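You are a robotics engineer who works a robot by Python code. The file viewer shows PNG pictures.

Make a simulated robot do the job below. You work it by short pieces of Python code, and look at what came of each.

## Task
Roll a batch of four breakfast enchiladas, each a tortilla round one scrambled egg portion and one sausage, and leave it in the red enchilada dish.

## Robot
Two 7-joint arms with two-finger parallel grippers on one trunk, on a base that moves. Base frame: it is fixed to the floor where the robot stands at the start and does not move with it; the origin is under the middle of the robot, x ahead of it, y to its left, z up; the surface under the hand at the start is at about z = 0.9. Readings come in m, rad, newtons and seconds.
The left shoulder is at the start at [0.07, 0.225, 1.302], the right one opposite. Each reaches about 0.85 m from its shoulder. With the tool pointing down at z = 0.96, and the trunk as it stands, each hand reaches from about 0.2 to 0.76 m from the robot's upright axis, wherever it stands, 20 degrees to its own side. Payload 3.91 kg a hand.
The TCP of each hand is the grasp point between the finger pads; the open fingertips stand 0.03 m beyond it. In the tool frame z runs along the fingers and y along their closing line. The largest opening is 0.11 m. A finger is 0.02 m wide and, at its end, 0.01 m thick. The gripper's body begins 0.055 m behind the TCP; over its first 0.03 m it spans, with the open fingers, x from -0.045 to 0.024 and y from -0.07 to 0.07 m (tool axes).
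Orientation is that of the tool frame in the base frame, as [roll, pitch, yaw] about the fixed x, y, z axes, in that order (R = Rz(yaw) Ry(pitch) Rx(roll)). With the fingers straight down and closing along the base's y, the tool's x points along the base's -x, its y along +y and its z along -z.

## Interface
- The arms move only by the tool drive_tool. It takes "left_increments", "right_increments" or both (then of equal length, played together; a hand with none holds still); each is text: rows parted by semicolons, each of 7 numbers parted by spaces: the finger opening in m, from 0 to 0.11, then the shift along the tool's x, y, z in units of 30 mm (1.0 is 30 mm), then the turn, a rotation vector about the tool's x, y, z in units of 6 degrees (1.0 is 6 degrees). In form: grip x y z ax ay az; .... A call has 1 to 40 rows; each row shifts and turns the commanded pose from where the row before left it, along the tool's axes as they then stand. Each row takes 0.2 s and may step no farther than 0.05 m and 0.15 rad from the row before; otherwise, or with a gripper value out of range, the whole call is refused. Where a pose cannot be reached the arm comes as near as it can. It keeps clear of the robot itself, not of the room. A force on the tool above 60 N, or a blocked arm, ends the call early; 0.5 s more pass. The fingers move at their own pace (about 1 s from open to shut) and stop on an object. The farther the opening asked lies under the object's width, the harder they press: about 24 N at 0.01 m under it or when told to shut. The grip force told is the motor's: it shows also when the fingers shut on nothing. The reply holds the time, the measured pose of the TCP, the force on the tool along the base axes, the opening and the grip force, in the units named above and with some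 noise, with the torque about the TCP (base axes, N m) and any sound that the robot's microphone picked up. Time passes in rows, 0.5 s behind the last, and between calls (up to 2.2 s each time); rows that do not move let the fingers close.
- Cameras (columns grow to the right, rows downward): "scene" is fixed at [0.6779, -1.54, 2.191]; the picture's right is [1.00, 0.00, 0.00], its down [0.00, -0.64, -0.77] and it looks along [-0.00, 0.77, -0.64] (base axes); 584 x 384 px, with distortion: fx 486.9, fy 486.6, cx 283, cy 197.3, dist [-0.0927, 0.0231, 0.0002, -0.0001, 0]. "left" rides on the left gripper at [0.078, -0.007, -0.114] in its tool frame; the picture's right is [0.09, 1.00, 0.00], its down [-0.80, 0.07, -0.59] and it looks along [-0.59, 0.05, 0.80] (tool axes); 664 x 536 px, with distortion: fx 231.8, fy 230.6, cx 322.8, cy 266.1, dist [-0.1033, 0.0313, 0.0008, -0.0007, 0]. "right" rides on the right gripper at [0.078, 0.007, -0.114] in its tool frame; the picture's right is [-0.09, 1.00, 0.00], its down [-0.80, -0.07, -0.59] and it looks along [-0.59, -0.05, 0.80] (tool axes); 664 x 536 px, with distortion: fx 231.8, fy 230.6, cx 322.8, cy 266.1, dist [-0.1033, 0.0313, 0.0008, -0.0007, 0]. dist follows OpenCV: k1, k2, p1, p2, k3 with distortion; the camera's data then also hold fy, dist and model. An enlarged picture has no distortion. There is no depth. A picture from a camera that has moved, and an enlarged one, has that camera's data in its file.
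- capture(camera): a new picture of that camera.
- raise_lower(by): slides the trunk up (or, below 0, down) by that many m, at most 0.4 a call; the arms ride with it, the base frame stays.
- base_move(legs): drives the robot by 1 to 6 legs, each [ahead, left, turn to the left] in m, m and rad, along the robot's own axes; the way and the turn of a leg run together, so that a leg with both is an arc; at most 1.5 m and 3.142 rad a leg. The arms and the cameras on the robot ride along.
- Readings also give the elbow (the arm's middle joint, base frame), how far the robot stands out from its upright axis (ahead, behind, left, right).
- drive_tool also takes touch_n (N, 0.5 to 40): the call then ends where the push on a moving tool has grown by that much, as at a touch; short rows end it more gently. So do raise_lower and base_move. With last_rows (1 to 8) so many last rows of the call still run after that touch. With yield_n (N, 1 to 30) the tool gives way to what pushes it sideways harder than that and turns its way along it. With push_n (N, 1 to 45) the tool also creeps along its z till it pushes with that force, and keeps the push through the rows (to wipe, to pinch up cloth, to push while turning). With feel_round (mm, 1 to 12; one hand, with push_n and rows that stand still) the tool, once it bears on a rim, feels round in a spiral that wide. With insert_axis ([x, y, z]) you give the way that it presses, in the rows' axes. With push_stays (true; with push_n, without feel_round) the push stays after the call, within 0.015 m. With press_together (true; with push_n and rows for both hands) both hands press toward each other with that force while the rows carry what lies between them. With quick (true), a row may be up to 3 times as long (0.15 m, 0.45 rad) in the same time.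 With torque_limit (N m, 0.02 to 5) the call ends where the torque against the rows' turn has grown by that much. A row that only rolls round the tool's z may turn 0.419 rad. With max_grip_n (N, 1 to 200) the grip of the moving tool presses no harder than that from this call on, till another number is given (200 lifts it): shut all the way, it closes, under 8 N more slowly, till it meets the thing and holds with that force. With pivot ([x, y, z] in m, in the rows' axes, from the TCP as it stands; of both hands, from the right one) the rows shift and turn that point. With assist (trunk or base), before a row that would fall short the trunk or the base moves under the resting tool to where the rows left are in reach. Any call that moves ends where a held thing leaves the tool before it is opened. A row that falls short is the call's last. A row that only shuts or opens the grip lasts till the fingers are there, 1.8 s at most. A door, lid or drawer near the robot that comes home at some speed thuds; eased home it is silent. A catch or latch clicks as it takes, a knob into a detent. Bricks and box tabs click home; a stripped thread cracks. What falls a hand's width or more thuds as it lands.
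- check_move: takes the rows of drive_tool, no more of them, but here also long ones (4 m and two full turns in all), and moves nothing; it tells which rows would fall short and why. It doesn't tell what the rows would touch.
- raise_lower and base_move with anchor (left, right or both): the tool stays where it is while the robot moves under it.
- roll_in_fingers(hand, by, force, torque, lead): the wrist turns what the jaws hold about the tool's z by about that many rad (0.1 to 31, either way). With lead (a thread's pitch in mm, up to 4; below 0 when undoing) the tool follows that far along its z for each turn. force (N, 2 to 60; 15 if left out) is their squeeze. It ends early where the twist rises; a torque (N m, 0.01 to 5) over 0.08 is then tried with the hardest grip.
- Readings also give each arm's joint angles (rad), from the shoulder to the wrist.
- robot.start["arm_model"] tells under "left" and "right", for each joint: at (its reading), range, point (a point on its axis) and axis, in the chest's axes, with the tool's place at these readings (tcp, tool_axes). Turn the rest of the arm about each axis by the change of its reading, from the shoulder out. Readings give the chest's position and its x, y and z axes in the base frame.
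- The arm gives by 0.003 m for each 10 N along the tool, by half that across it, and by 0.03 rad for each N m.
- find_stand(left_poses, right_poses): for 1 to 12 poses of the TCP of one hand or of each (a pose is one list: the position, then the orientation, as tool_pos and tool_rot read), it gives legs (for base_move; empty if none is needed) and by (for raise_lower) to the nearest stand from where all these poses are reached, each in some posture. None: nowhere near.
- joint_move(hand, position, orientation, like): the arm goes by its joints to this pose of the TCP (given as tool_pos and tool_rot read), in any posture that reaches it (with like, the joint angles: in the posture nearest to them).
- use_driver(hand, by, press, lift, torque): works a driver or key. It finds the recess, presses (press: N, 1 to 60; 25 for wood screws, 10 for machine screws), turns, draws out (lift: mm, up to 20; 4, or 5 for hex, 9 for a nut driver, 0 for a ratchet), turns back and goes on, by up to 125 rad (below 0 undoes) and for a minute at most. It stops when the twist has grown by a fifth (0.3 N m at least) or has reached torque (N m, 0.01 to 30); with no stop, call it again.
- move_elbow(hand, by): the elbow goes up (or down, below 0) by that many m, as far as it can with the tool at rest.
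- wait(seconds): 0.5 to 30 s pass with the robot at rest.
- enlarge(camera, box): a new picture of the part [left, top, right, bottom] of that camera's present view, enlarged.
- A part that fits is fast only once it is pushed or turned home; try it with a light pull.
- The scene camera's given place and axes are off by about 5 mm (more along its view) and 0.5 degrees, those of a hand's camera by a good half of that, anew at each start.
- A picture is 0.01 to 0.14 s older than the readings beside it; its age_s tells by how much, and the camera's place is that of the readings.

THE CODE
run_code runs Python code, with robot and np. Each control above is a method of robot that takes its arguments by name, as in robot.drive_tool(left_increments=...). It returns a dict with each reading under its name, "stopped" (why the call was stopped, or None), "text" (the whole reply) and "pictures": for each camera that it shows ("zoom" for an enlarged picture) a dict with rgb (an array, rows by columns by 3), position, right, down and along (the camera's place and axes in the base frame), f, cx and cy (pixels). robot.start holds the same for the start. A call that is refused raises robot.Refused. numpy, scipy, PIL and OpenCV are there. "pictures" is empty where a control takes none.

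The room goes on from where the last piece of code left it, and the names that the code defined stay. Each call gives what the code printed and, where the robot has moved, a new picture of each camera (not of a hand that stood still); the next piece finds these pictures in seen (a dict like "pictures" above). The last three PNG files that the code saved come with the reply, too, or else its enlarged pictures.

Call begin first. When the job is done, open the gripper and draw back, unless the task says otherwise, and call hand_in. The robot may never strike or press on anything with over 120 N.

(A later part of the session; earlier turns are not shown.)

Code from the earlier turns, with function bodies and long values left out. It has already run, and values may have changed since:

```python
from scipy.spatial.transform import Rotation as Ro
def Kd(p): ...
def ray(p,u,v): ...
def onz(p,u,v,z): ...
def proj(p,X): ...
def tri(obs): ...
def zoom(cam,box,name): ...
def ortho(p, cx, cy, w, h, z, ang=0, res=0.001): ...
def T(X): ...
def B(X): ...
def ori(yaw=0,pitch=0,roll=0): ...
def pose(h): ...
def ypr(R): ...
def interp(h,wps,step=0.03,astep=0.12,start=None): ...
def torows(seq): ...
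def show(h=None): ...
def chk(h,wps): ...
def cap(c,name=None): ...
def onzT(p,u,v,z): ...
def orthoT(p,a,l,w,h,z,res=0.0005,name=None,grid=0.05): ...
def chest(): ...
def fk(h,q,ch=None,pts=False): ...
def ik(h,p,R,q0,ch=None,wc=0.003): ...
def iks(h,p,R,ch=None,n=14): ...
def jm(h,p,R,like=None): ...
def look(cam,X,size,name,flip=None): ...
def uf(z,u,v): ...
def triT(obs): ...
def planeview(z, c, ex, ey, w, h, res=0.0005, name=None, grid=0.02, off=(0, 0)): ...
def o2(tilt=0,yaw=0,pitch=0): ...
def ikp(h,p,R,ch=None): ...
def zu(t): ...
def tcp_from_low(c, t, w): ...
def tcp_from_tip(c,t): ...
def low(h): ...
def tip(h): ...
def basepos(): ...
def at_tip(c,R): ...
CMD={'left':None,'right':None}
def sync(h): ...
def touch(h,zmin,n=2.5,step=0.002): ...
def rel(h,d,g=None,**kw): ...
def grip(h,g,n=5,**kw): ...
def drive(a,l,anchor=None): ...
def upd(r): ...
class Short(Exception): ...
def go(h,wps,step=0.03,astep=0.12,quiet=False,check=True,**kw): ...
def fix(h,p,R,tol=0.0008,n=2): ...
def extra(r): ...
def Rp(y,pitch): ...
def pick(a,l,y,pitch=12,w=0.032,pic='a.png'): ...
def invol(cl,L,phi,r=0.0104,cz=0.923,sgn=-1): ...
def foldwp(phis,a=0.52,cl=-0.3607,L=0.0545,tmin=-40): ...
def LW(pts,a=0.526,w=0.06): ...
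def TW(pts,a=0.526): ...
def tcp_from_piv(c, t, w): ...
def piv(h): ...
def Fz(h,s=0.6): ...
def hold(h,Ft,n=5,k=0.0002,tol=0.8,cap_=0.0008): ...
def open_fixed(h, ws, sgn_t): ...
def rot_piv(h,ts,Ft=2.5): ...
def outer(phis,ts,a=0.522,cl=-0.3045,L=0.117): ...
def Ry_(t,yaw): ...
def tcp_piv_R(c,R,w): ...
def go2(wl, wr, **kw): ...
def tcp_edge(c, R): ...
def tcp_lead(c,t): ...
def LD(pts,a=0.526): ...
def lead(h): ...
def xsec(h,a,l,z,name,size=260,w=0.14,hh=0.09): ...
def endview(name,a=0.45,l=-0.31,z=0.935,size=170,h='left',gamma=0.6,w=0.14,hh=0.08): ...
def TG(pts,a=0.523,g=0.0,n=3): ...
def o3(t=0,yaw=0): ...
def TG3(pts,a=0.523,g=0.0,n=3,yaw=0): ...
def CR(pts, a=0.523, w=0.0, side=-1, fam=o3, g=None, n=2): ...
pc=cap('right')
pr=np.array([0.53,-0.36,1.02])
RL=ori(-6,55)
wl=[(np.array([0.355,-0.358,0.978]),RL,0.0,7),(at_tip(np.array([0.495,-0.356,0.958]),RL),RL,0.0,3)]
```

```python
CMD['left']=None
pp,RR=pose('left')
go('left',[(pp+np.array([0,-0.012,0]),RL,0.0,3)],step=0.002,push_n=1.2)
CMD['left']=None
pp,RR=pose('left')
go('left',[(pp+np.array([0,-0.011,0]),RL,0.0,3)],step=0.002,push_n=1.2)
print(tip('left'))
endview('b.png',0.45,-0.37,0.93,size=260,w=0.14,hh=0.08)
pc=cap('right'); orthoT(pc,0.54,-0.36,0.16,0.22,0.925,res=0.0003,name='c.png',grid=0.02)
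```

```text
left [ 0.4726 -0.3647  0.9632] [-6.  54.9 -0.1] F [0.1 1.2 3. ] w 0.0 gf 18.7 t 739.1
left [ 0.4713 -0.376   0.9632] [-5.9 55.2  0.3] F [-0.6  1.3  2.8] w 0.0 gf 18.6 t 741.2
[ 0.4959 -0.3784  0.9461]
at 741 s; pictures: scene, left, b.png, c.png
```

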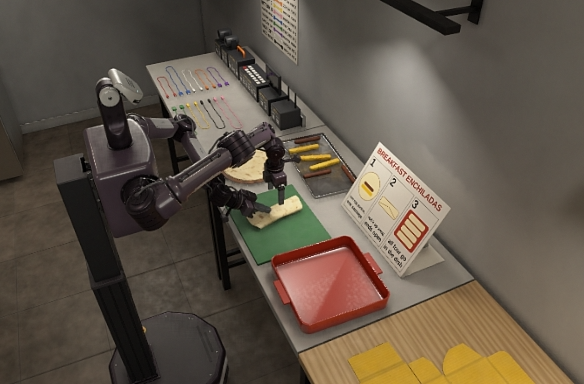

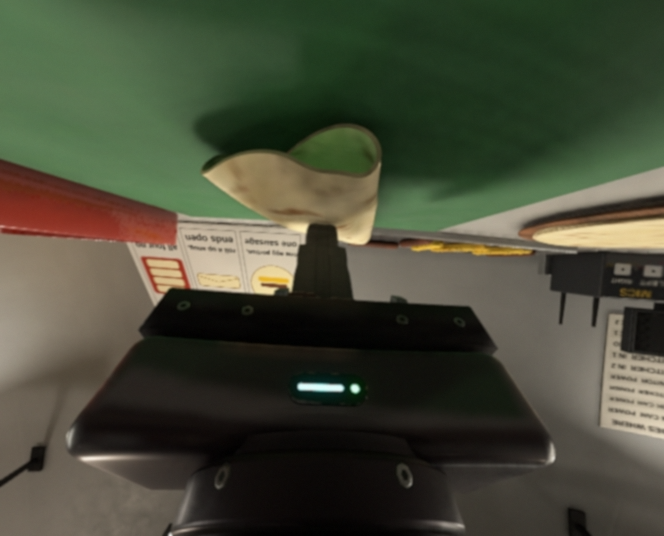

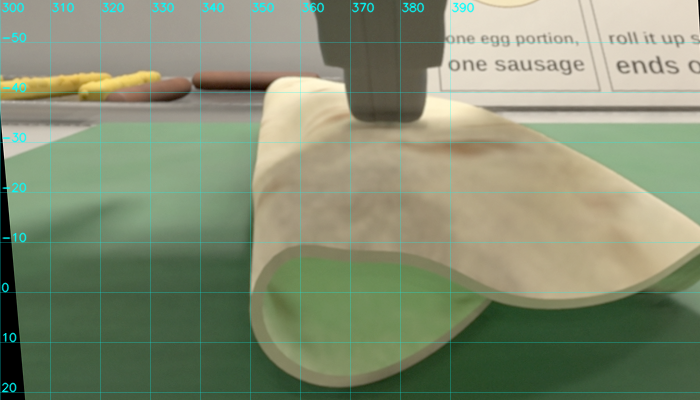

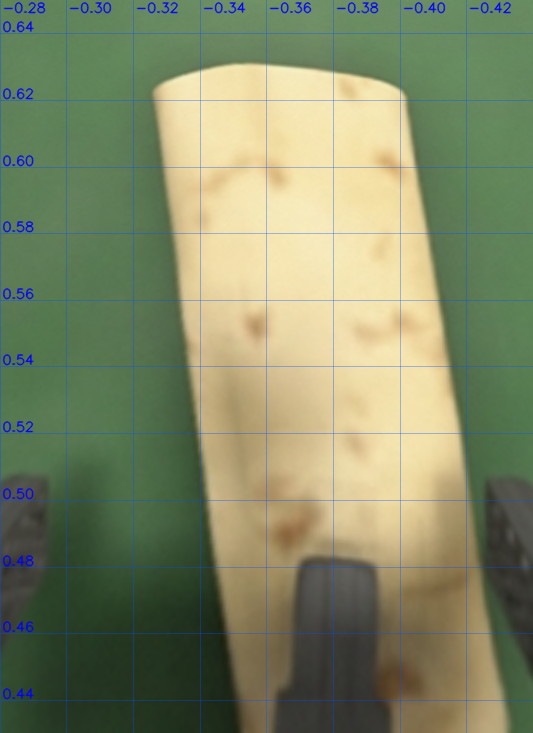

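```python
RY=o2(0,8.5)
print(np.round(RY[:,0],3))
go('right',[(np.array([0.532,-0.367,1.0]),RY,0.078,4),(np.array([0.532,-0.367,0.975]),RY,0.078,3)],step=0.008)
fix('right',np.array([0.532,-0.367,0.975]),RY)
go('right',[(np.array([0.532,-0.367,0.9535]),RY,0.078,3)],step=0.003,touch_n=4)
show('left')
endview('b.png',0.45,-0.38,0.93,size=260,w=0.14,hh=0.08)
pc=cap('right'); orthoT(pc,0.54,-0.37,0.16,0.22,0.925,res=0.0003,name='c.png',grid=0.02)
```

```text
[0.989 0.148 0.   ]
right [ 0.5335 -0.3679  0.9761] [-171.9    0.2    0.3] F [0.4 0.8 0.3] w 0.0777 gf 0.1 t 743.3
right [ 0.5307 -0.3666  0.9538] [-171.5   -0.2    0.1] F [ 0.5 -0.1  1.4] w 0.0777 gf 0.0 t 747.9
left [ 0.4713 -0.376   0.9633] [-5.9 55.2  0.2] F [0.1 1.  1.3] w 0.0 gf 18.8 t 747.9
at 748 s; pictures: scene, right, b.png, c.png
```

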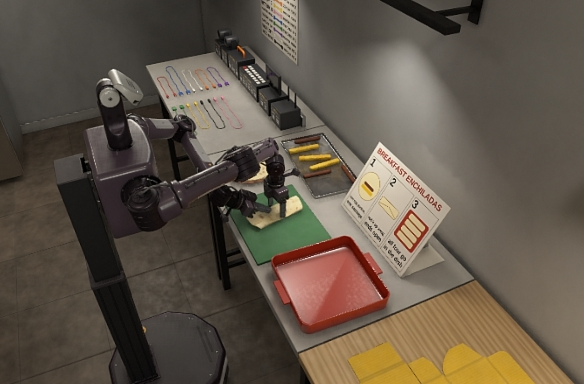

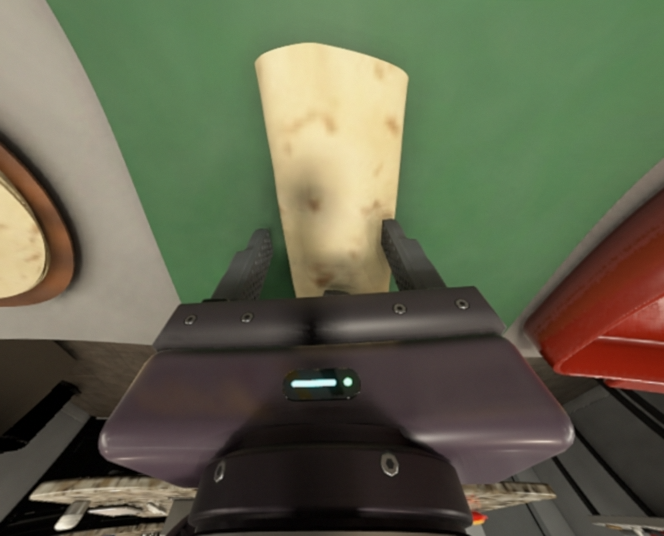

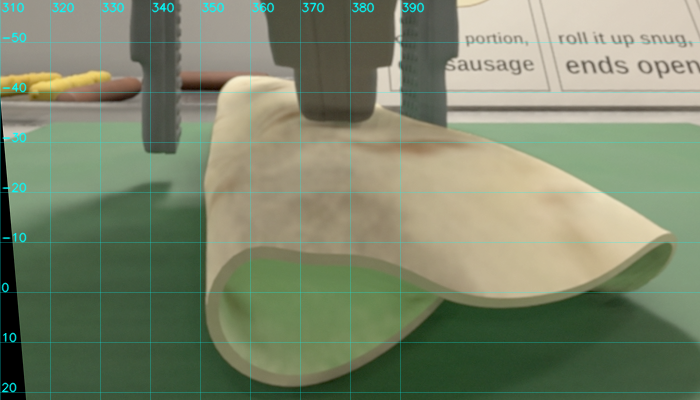

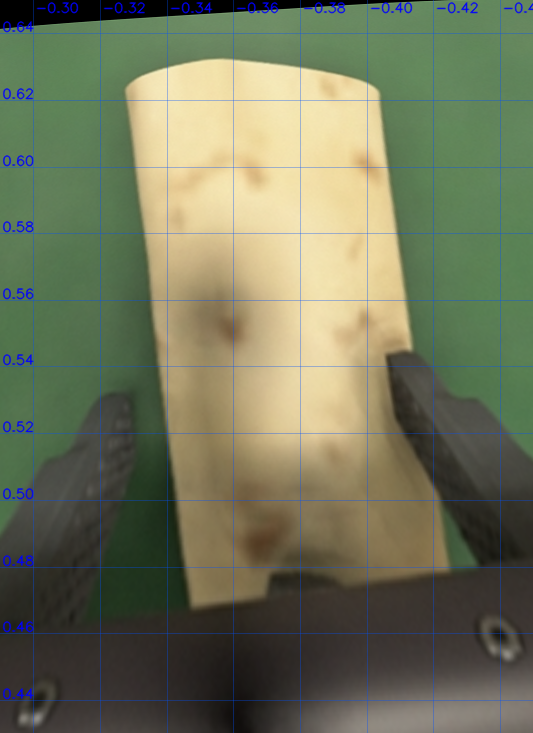

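```python
go('right',[(np.array([0.532,-0.3725,0.9525]),RY,0.067,4),(np.array([0.532,-0.374,0.952]),RY,0.060,4)],step=0.003)
show('left')
endview('a.png',0.45,-0.38,0.93,size=260,w=0.14,hh=0.08)
grip('right',0.0,n=10,max_grip_n=5)
show('left')
endview('b.png',0.45,-0.38,0.93,size=260,w=0.14,hh=0.08)
pc=cap('right'); orthoT(pc,0.54,-0.37,0.16,0.22,0.925,res=0.0003,name='c.png',grid=0.02)
```

```text
right [ 0.5301 -0.3732  0.9535] [-171.5   -0.1    0.3] F [-0.4  1.   0.7] w 0.06 gf 0.7 t 749.7
left [ 0.4713 -0.376   0.9633] [-5.9 55.2  0.2] F [-0.4  0.4  1.5] w 0.0 gf 18.7 t 749.7
right [ 0.5303 -0.3739  0.9537] [-171.5   -0.1    0. ] F [-0.1  0.1 -0.8] w 0.0513 gf 3.9 t 753.5
left [ 0.4715 -0.3762  0.9633] [-5.9 55.2  0.2] F [ 0.7 -0.3  2.5] w 0.0 gf 19.0 t 753.5
at 754 s; pictures: scene, right, a.png, b.png, c.png
```

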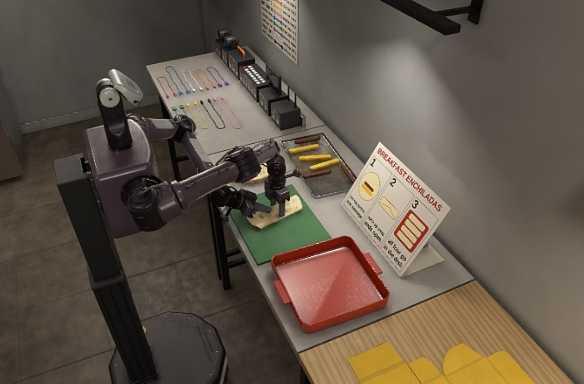

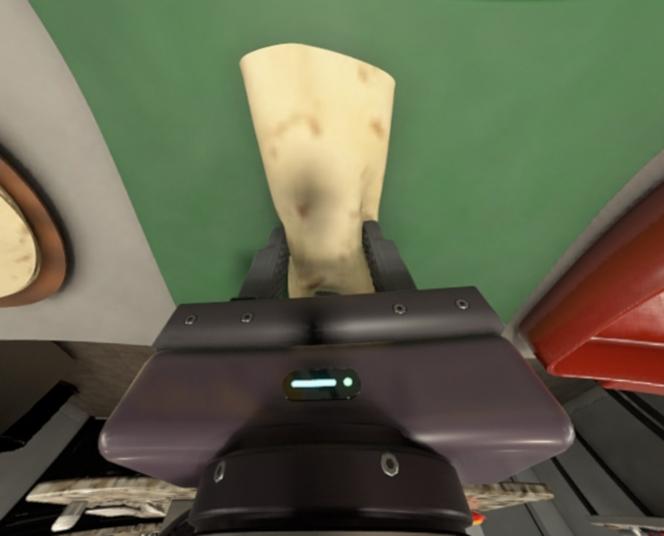

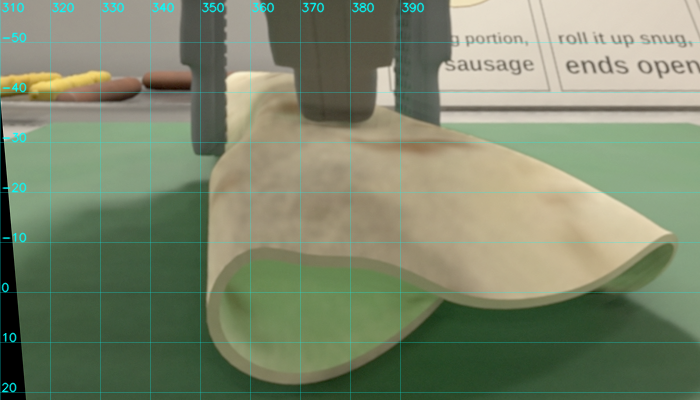

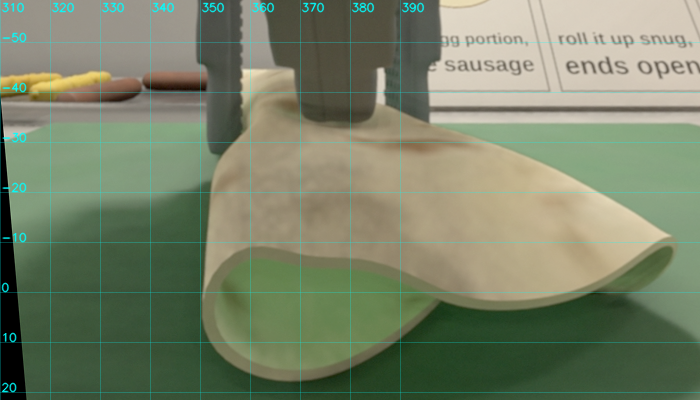

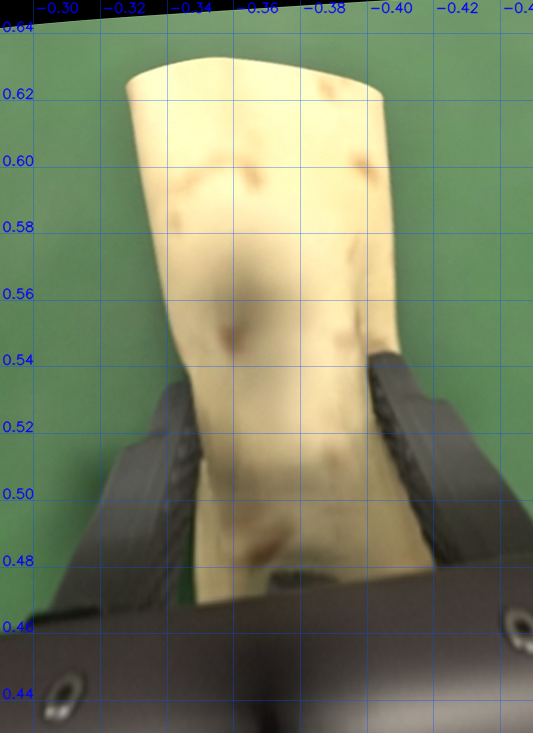

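```python
CMD['left']=None
pp,RR=pose('left')
RC=ori(-6,58)
go('left',[(pp+np.array([-0.008,0,0.012]),RL,0.0,3),(np.array([0.355,-0.372,0.98]),RL,0.0,3),(np.array([0.352,-0.372,0.975]),RC,0.11,7),(np.array([0.352,-0.372,0.945]),RC,0.11,3)],step=0.015)
endview('a.png',0.53,-0.375,0.935,size=170,w=0.17,hh=0.09)
go('right',[(np.array([0.532,-0.374,0.965]),RY,0.0,4),(np.array([0.53,-0.374,0.992]),o2(0),0.0,4)],step=0.004)
endview('b.png',0.53,-0.375,0.955,size=190,w=0.17,hh=0.12)
```

```text
left [ 0.3541 -0.3726  0.9454] [-6.4 58.   0.3] F [ 0.1 -0.  -0.3] w 0.1099 gf 0.0 t 758.6
right [ 0.5284 -0.3735  0.9717] [-173.8    0.1    0.2] F [0.7 0.3 0.1] w 0.0335 gf 0.1 t 760.5
Traceback (most recent call last):
  File "code122", line 7, in <module>
    go('right',[(np.array([0.532,-0.374,0.965]),RY,0.0,4),(np.array([0.53,-0.374,0.992]),o2(0),0.0,4)],step=0.004)
    ~~^^^^^^^^^^^^^^^^^^^^^^^^^^^^^^^^^^^^^^^^^^^^^^^^^^^^^^^^^^^^^^^^^^^^^^^^^^^^^^^^^^^^^^^^^^^^^^^^^^^^^^^^^^^^
  File "code38", line 30, in go
    CMD[h]=None; show(h); raise Short(s+str(e))
                          ^^^^^^^^^^^^^^^^^^^^^
Short: stopped in row 8 (right hand): the held thing left the tool; the commanded pose is now the measured one['stopped in row 8 (right hand): the held thing left the tool; the commanded pose is now the measured one']
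at 761 s; pictures: scene, right, left, a.png
```

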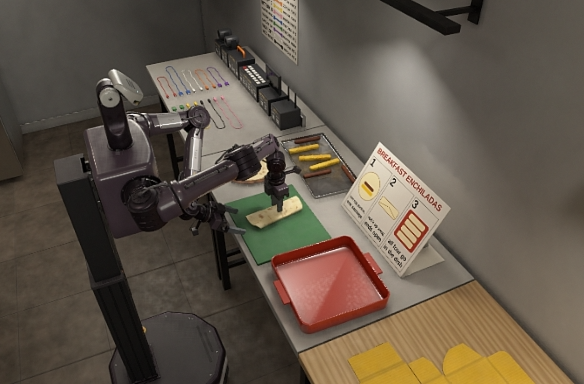

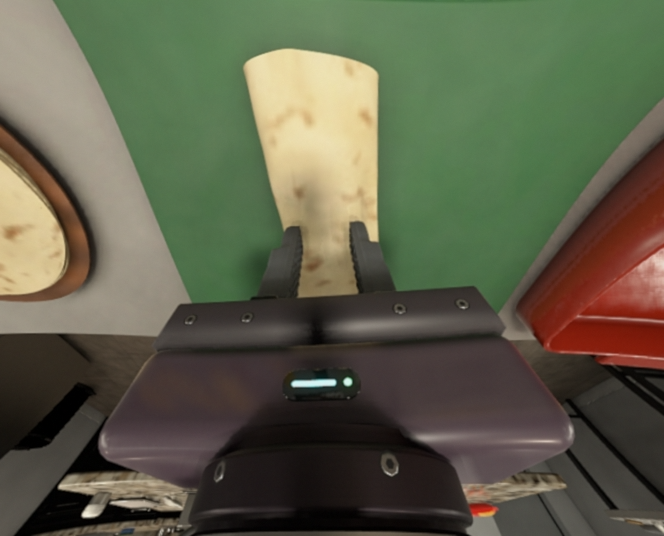

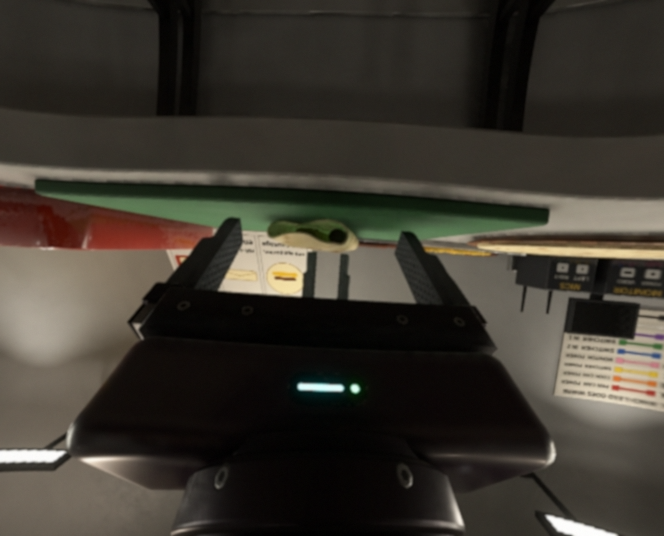

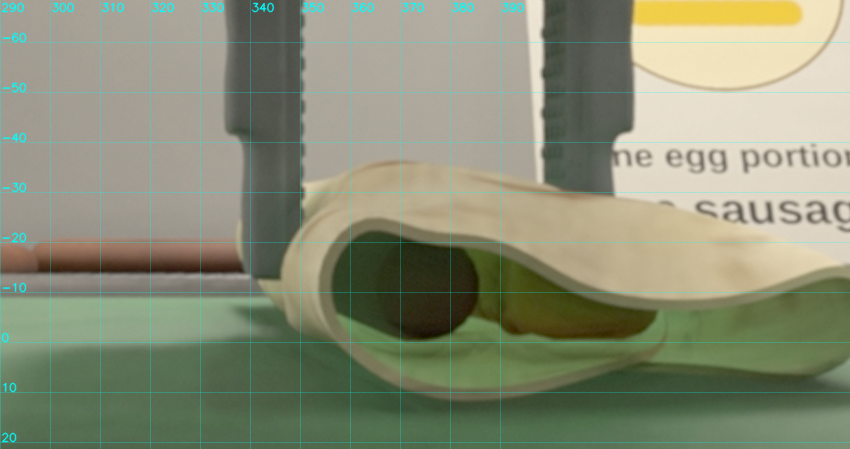

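```python
CMD['right']=None
go('right',[(np.array([0.529,-0.374,0.985]),RY,0.034,3),(np.array([0.53,-0.374,1.0]),RY,0.09,6)],max_grip_n=200)
pl,Rl=CMD['left']
go('left',[(pl+np.array([0,-0.04,0]),Rl,0.11,4)])
endview('a.png',0.53,-0.38,0.935,size=190,w=0.17,hh=0.09)
pc=cap('right'); orthoT(pc,0.54,-0.37,0.16,0.22,0.925,res=0.0003,name='c.png',grid=0.02)
```

```text
right [ 0.5318 -0.3728  0.9998] [-171.3   -0.     0. ] F [-0.8 -0.1 -0.3] w 0.0902 gf 0.0 t 764.8
left [ 0.3542 -0.4131  0.945 ] [-6.6 58.   0.4] F [ 0.3 -0.3 -0.4] w 0.1099 gf 0.2 t 766.0
at 766 s; pictures: scene, right, left, a.png, c.png
```

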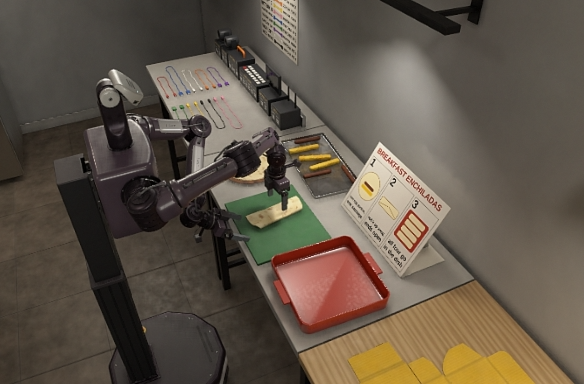

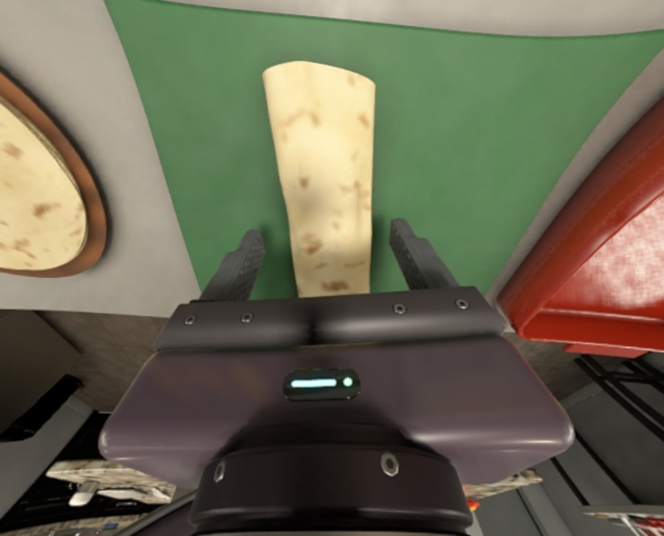

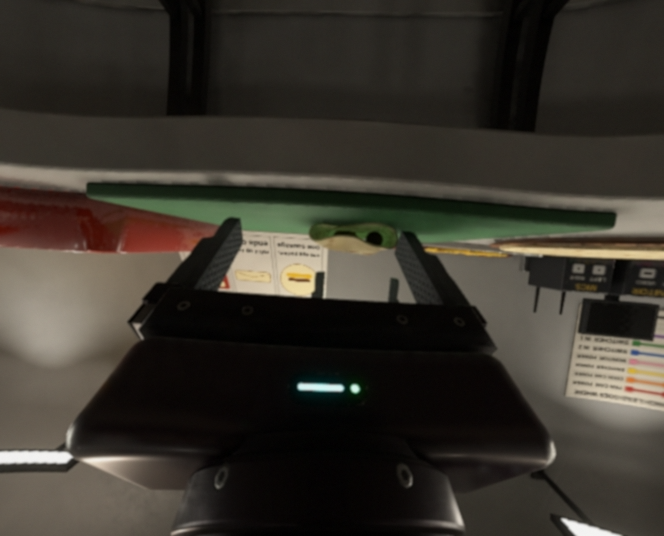

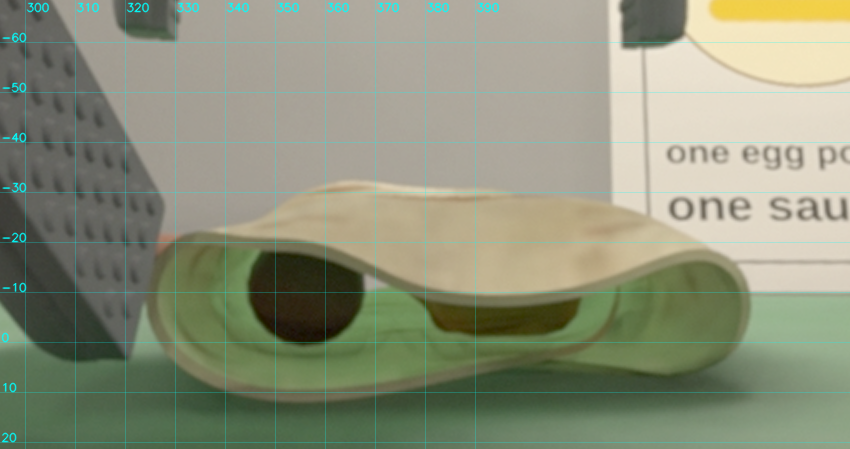

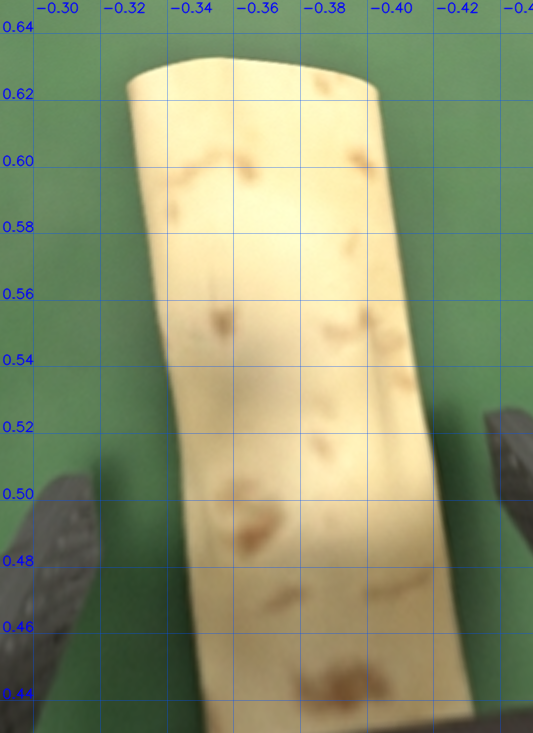

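```python
def FW(pts,a=0.53,yaw=0,fam=o2,n=3):
    # pts: (l_left,z_left,l_right,z_right) of the inner fingertip corners
    out=[]
    for ll,zl,lr,zr in pts:
        w=np.hypot(ll-lr,zl-zr); t=np.degrees(np.arctan2(zl-zr,ll-lr))
        Rr=Ro.from_euler('z',yaw,degrees=True).as_matrix()@fam(t)
        c=np.array([a,(ll+lr)/2,(zl+zr)/2])
        out.append((at_tip(c,Rr),Rr,float(w),n))
    return out
W=FW([(-0.335,0.945,-0.408,0.957),(-0.337,0.9150,-0.408,0.927),(-0.345,0.917,-0.406,0.922),(-0.351,0.9185,-0.405,0.9185)],yaw=8.5)
for w in W: print(np.round(w[0],4),ypr(w[1]),round(w[2],4))
c=chk('right',W)
```

```text
[ 0.5293 -0.3667  0.9806] [-171.5     -0.       9.335] 0.074
[ 0.5293 -0.3676  0.9506] [-171.5      -0.        9.5931] 0.072
[ 0.5296 -0.3731  0.9494] [-171.5      -0.        4.6859] 0.0612
[ 0.53   -0.378   0.9485] [-171.5   -0.     0. ] 0.054
every row is in reach
at 766 s; pictures: scene
```

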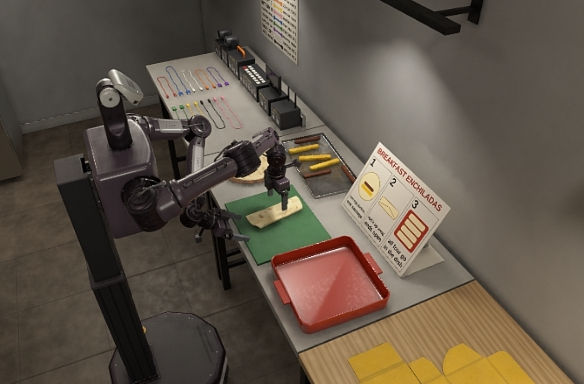

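```python
go('right',W[:1],step=0.01); fix('right',W[0][0],W[0][1])
go('right',W[1:2],step=0.004,touch_n=5)
endview('a.png',0.53,-0.38,0.935,size=190,w=0.17,hh=0.09)
W2=FW([(-0.3405,0.9155,-0.4075,0.925),(-0.344,0.9165,-0.4068,0.9225),(-0.3475,0.9175,-0.406,0.920),(-0.351,0.918,-0.4055,0.918)],yaw=8.5)
go('right',W2,step=0.003)
endview('b.png',0.53,-0.38,0.935,size=190,w=0.17,hh=0.09)
```

```text
right [ 0.5294 -0.3658  0.9799] [-171.3   -0.2    9.5] F [ 0.2 -0.4 -0.2] w 0.0742 gf 0.1 t 767.0
right [ 0.5304 -0.3662  0.953 ] [-171.1   -0.1    9.7] F [ 0.4  0.1 -0.1] w 0.0721 gf 0.0 t 771.6
right [ 0.5281 -0.3797  0.9508] [-171.5   -0.1   -0.1] F [0.6 0.9 2.1] w 0.0539 gf 1.2 t 774.5
at 774 s; pictures: scene, right, a.png, b.png
```

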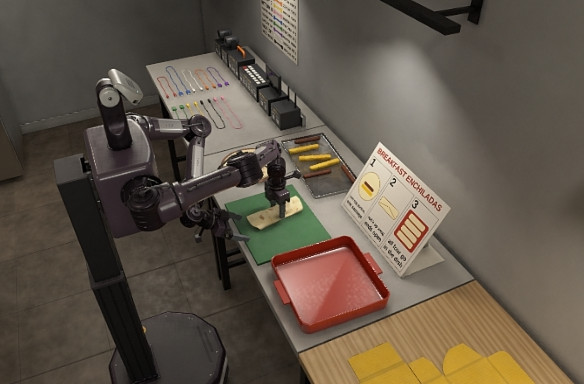

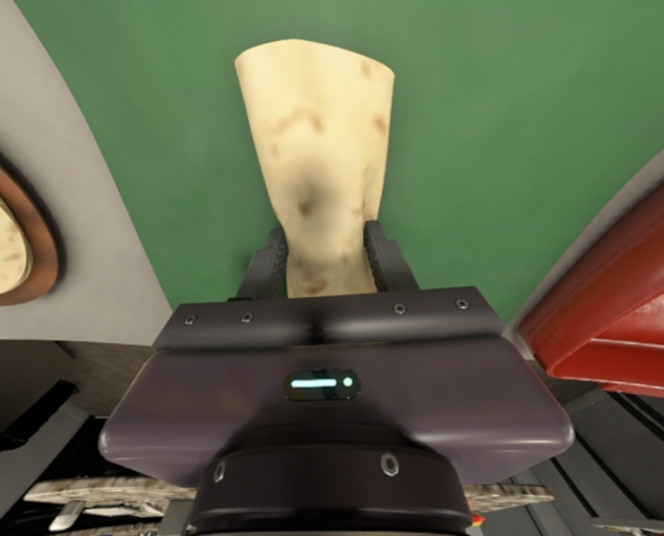

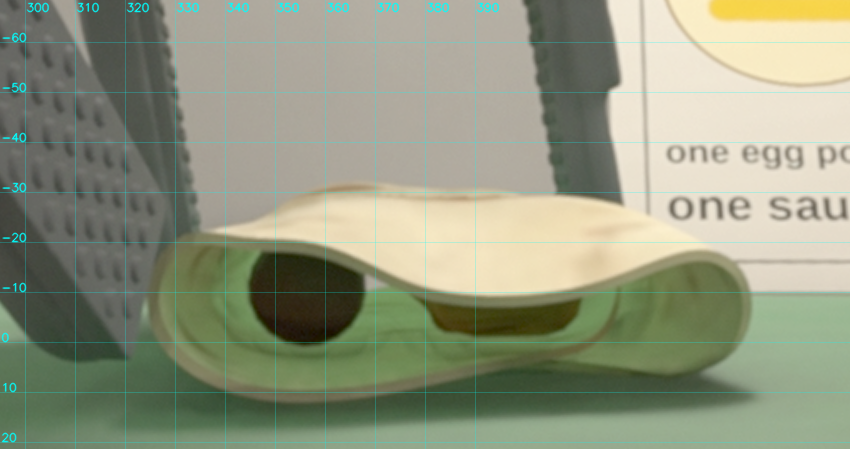

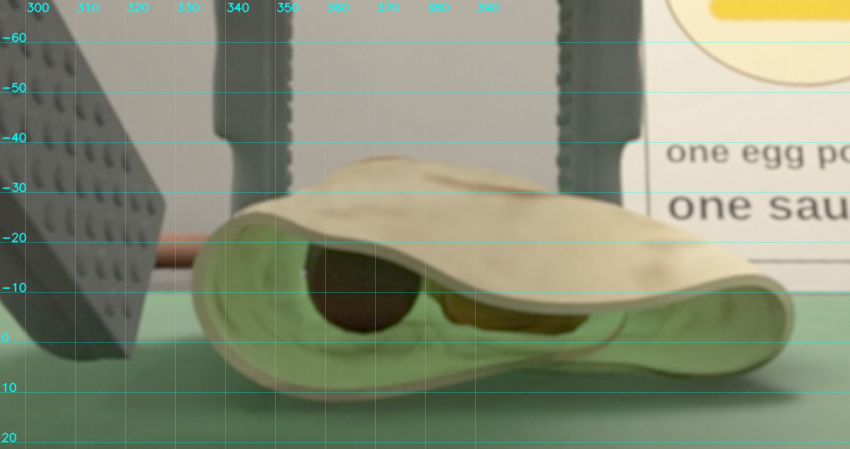

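```python
rel('right',[0,0,-0.002],g=0.0545)
grip('right',0.0,n=9,max_grip_n=6)
pp,RR=CMD['right']
go('right',[(pp+np.array([0,0,0.014]),RR,0.0,5)],step=0.003)
endview('a.png',0.53,-0.385,0.94,size=190,w=0.17,hh=0.10)
```

```text
right [ 0.529  -0.3786  0.9504] [-171.5   -0.2    0. ] F [-0.4  0.4  3.6] w 0.054 gf 0.7 t 774.9
right [ 0.5294 -0.3787  0.9499] [-171.5   -0.1    0.1] F [-0.7  1.   2.9] w 0.0517 gf 6.2 t 777.6
right [ 0.5282 -0.3779  0.9601] [-171.5    0.1    0.1] F [-0.  -0.8 -1.7] w 0.0511 gf 5.2 t 778.9
at 779 s; pictures: scene, right, a.png
```

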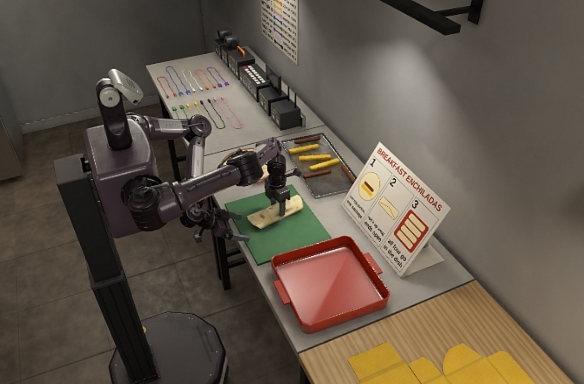

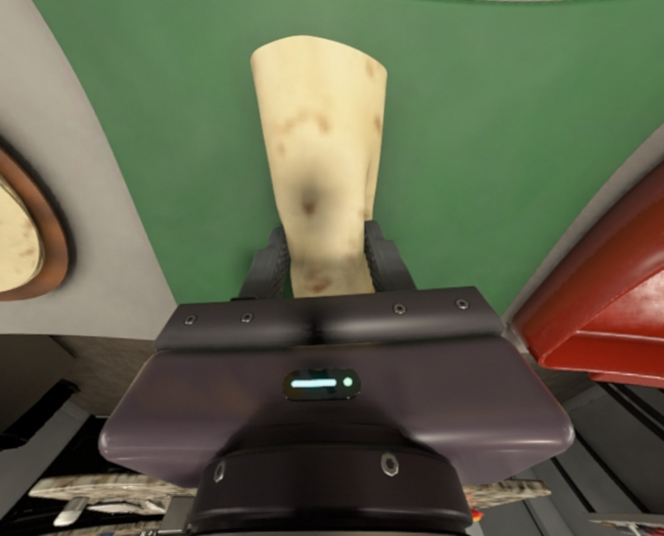

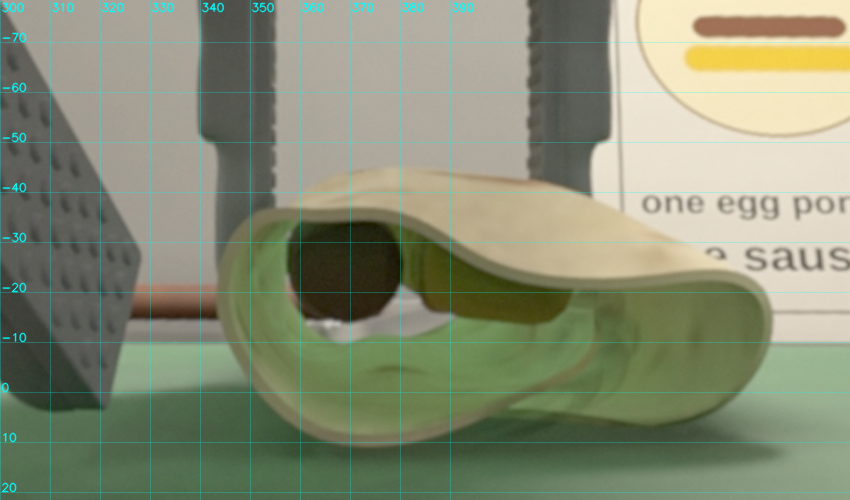

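```python
go('right',[(np.array([0.53,-0.385,0.98]),RY,0.0,5),(np.array([0.53,-0.40,1.0]),o2(0),0.0,5)],step=0.004)
endview('a.png',0.53,-0.40,0.955,size=190,w=0.17,hh=0.12)
```

```text
right [ 0.5294 -0.3987  1.0035] [-179.8    0.2   -0. ] F [-0.2  0.1 -1.4] w 0.0511 gf 5.1 t 782.6
at 783 s; pictures: scene, right, a.png
```

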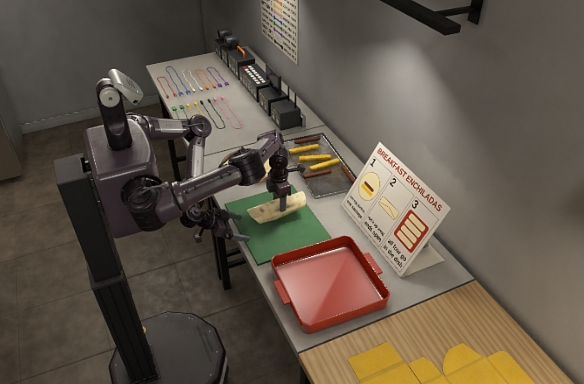

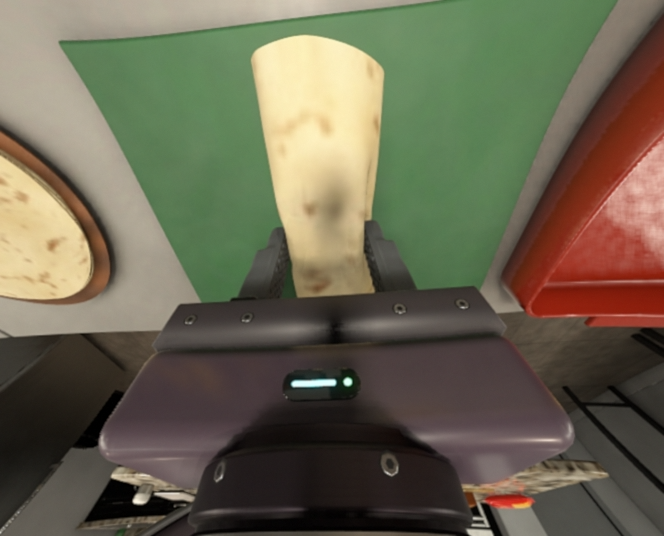

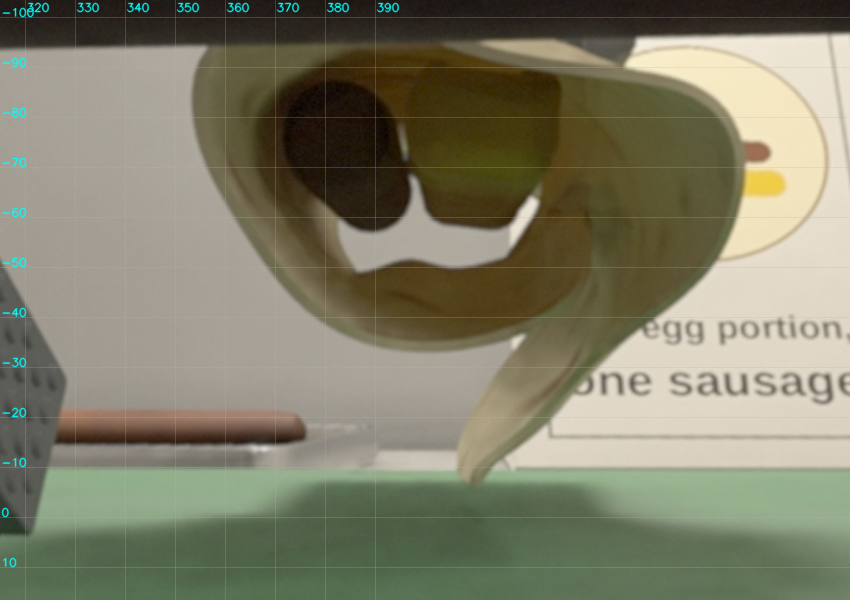

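```python
go('right',[(np.array([0.53,-0.42,1.07]),o2(0),0.0,5)],step=0.012)
go('left',[(np.array([0.35,-0.40,0.99]),ori(-8,55),0.11,2),(np.array([0.365,-0.30,1.01]),ori(-15,48),0.11,2),(np.array([0.38,-0.22,1.04]),ori(-20,48),0.11,2)])
drive(-0.03,-0.58)
print(basepos()); show('right'); show('left')
go('right',[(np.array([0.54,-0.77,1.07]),o2(0,-2.5),0.0,5)],step=0.02)
pc=cap('right'); orthoT(pc,0.56,-0.765,0.40,0.40,0.904,res=0.0005,name='a.png',grid=0.02); orthoT(pc,0.56,-0.765,0.40,0.40,0.955,res=0.0005,name='b.png',grid=0.02)
```

```text
right [ 0.5289 -0.4204  1.0732] [-179.8    0.2   -0.1] F [-0.7 -0.9 -0.8] w 0.0511 gf 5.3 t 784.6
left [ 0.3823 -0.2184  1.0422] [-20.4  48.    0.1] F [ 0.5 -0.2  0.8] w 0.1099 gf 0.0 t 787.2
None [] (array([-0.0336, -0.5792]), 0.007000000000000006)
left [ 0.3823 -0.4238  1.0438] [-20.6  48.    0.3] F [0.1 1.  0.4] w 0.1099 gf 0.0 t 794.8
right [ 0.5282 -0.6239  1.0722] [-179.9    0.2   -0. ] F [ 0.6 -0.2 -0.9] w 0.0511 gf 5.2 t 794.8
(array([-0.0336, -0.5792]), 0.007000000000000006)
right [ 0.5282 -0.6239  1.0722] [-179.9    0.2   -0. ] F [ 0.6 -0.2 -0.9] w 0.0511 gf 5.2 t 794.8
left [ 0.3823 -0.4238  1.0438] [-20.6  48.    0.3] F [0.1 1.  0.4] w 0.1099 gf 0.0 t 794.8
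right [ 0.539  -0.772   1.0693] [177.4  -0.   -0.1] F [ 0.5 -0.2 -0.8] w 0.0511 gf 5.2 t 797.7
at 798 s; pictures: scene, right, left, a.png, b.png
```

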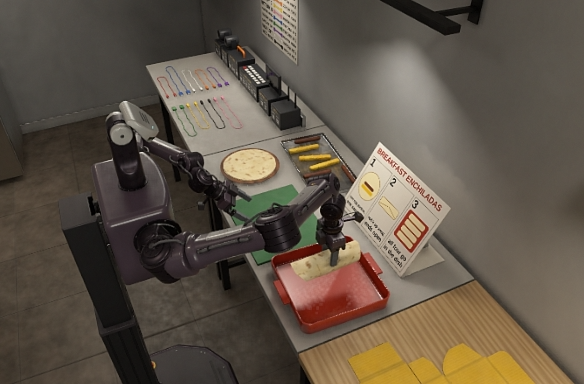

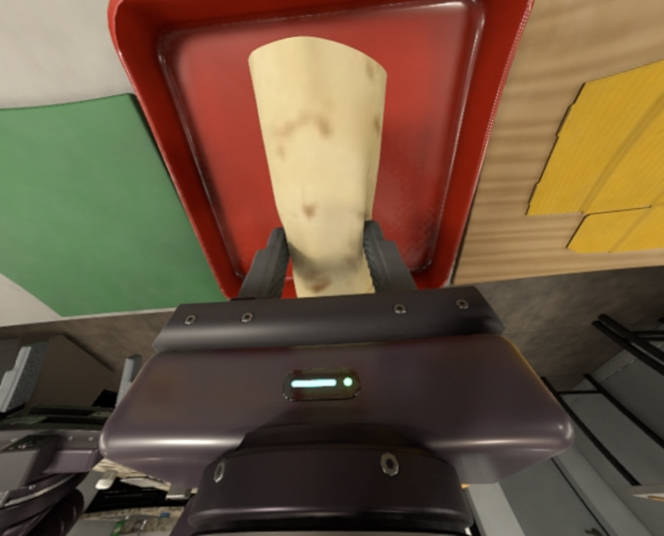

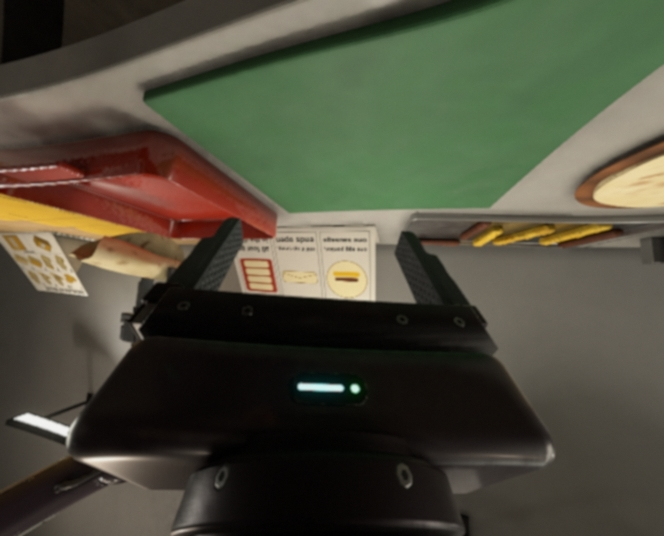

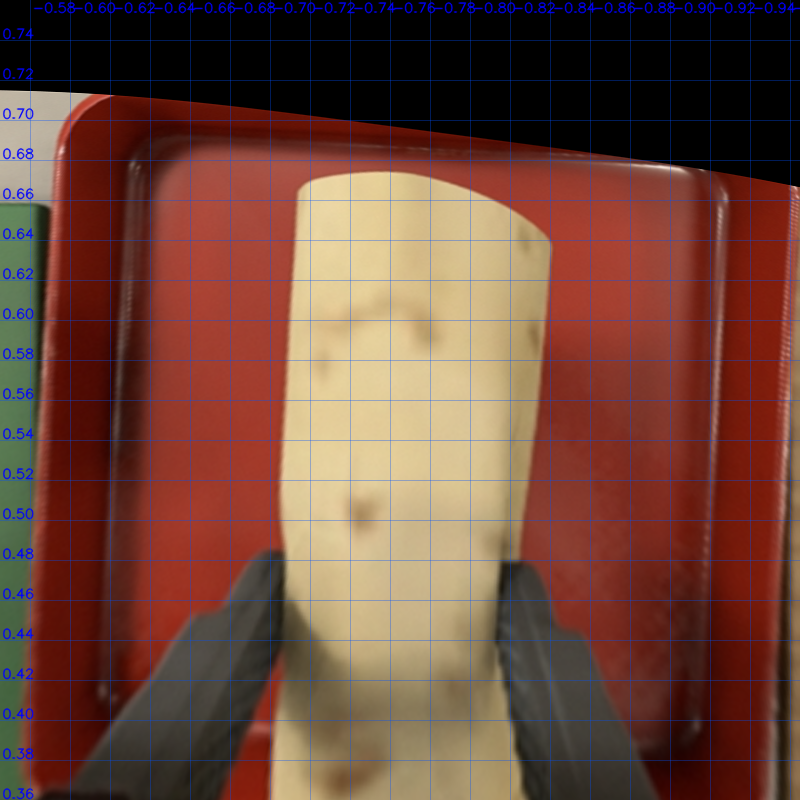

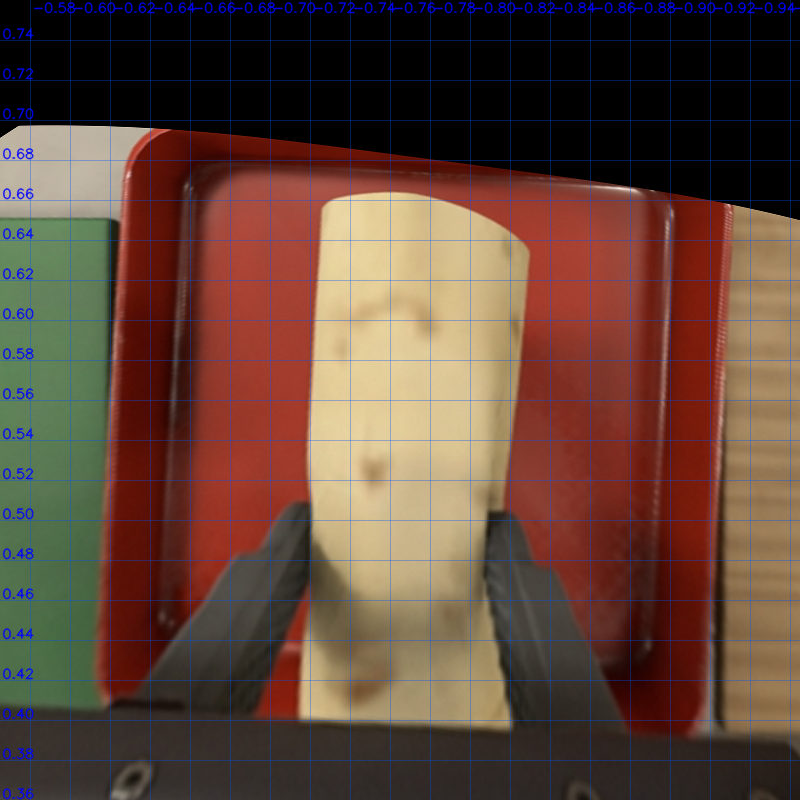

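```python
DY=-2.7
def DG(pts,lf,zf=0.904,a=0.54,g=0.0,n=3,fam=o2):
    out=[]
    for dl,dz,t in pts:
        Rz=Ro.from_euler('z',DY,degrees=True).as_matrix()
        Rr=Rz@fam(t); c=np.array([a,lf,zf])+Rz@np.array([0,dl,dz])
        out.append((at_tip(c,Rr),Rr,g,n))
    return out
lf=-0.871
Wd=DG([(0.06,0.10,10),(0.055,0.075,20),(0.052,0.062,20),(0.040,0.048,20),(0.026,0.034,20),(0.014,0.022,12),(0.005,0.015,5),(0,0.012,0)],lf,a=0.536)
c=chk('right',Wd)
go('right',Wd[:3],step=0.008,astep=0.06)
look('scene',np.array([0.536,-0.83,0.95]),110,'a.png')
```

```text
every row is in reach
right [ 0.5364 -0.8308  0.9932] [177.   -0.1 -20.1] F [ 0.3 -0.1 -1.8] w 0.0512 gf 4.2 t 804.3
at 805 s; pictures: scene, right, a.png
```

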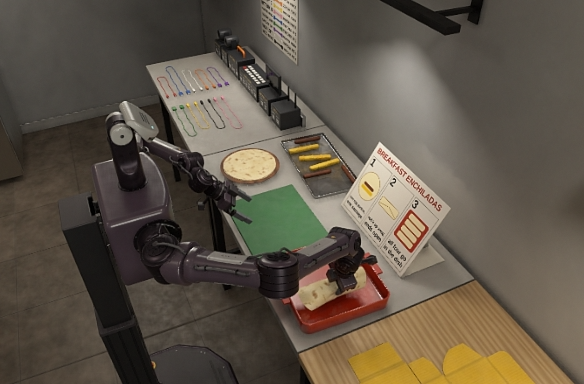

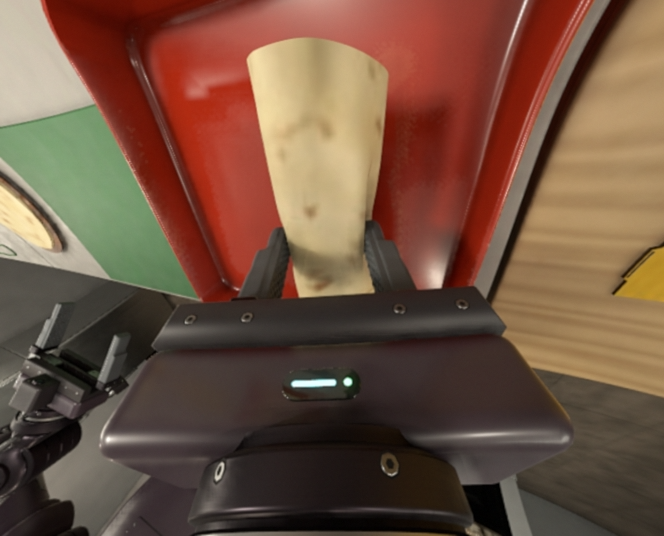

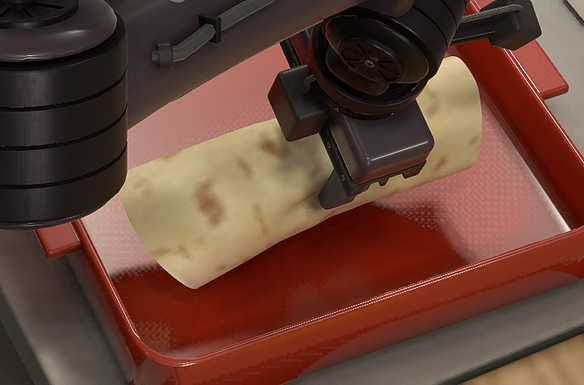

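```python
look('left',np.array([0.536,-0.82,0.935]),130,'a.png')
go('right',Wd[3:5],step=0.003,astep=0.06)
look('left',np.array([0.536,-0.83,0.935]),130,'b.png')
look('scene',np.array([0.536,-0.85,0.93]),110,'c.png')
```

```text
right [ 0.5368 -0.8568  0.9655] [177.   -0.1 -20.1] F [-0.2 -0.4 -1.3] w 0.0512 gf 4.4 t 807.6
at 808 s; pictures: scene, right, a.png, b.png, c.png
```

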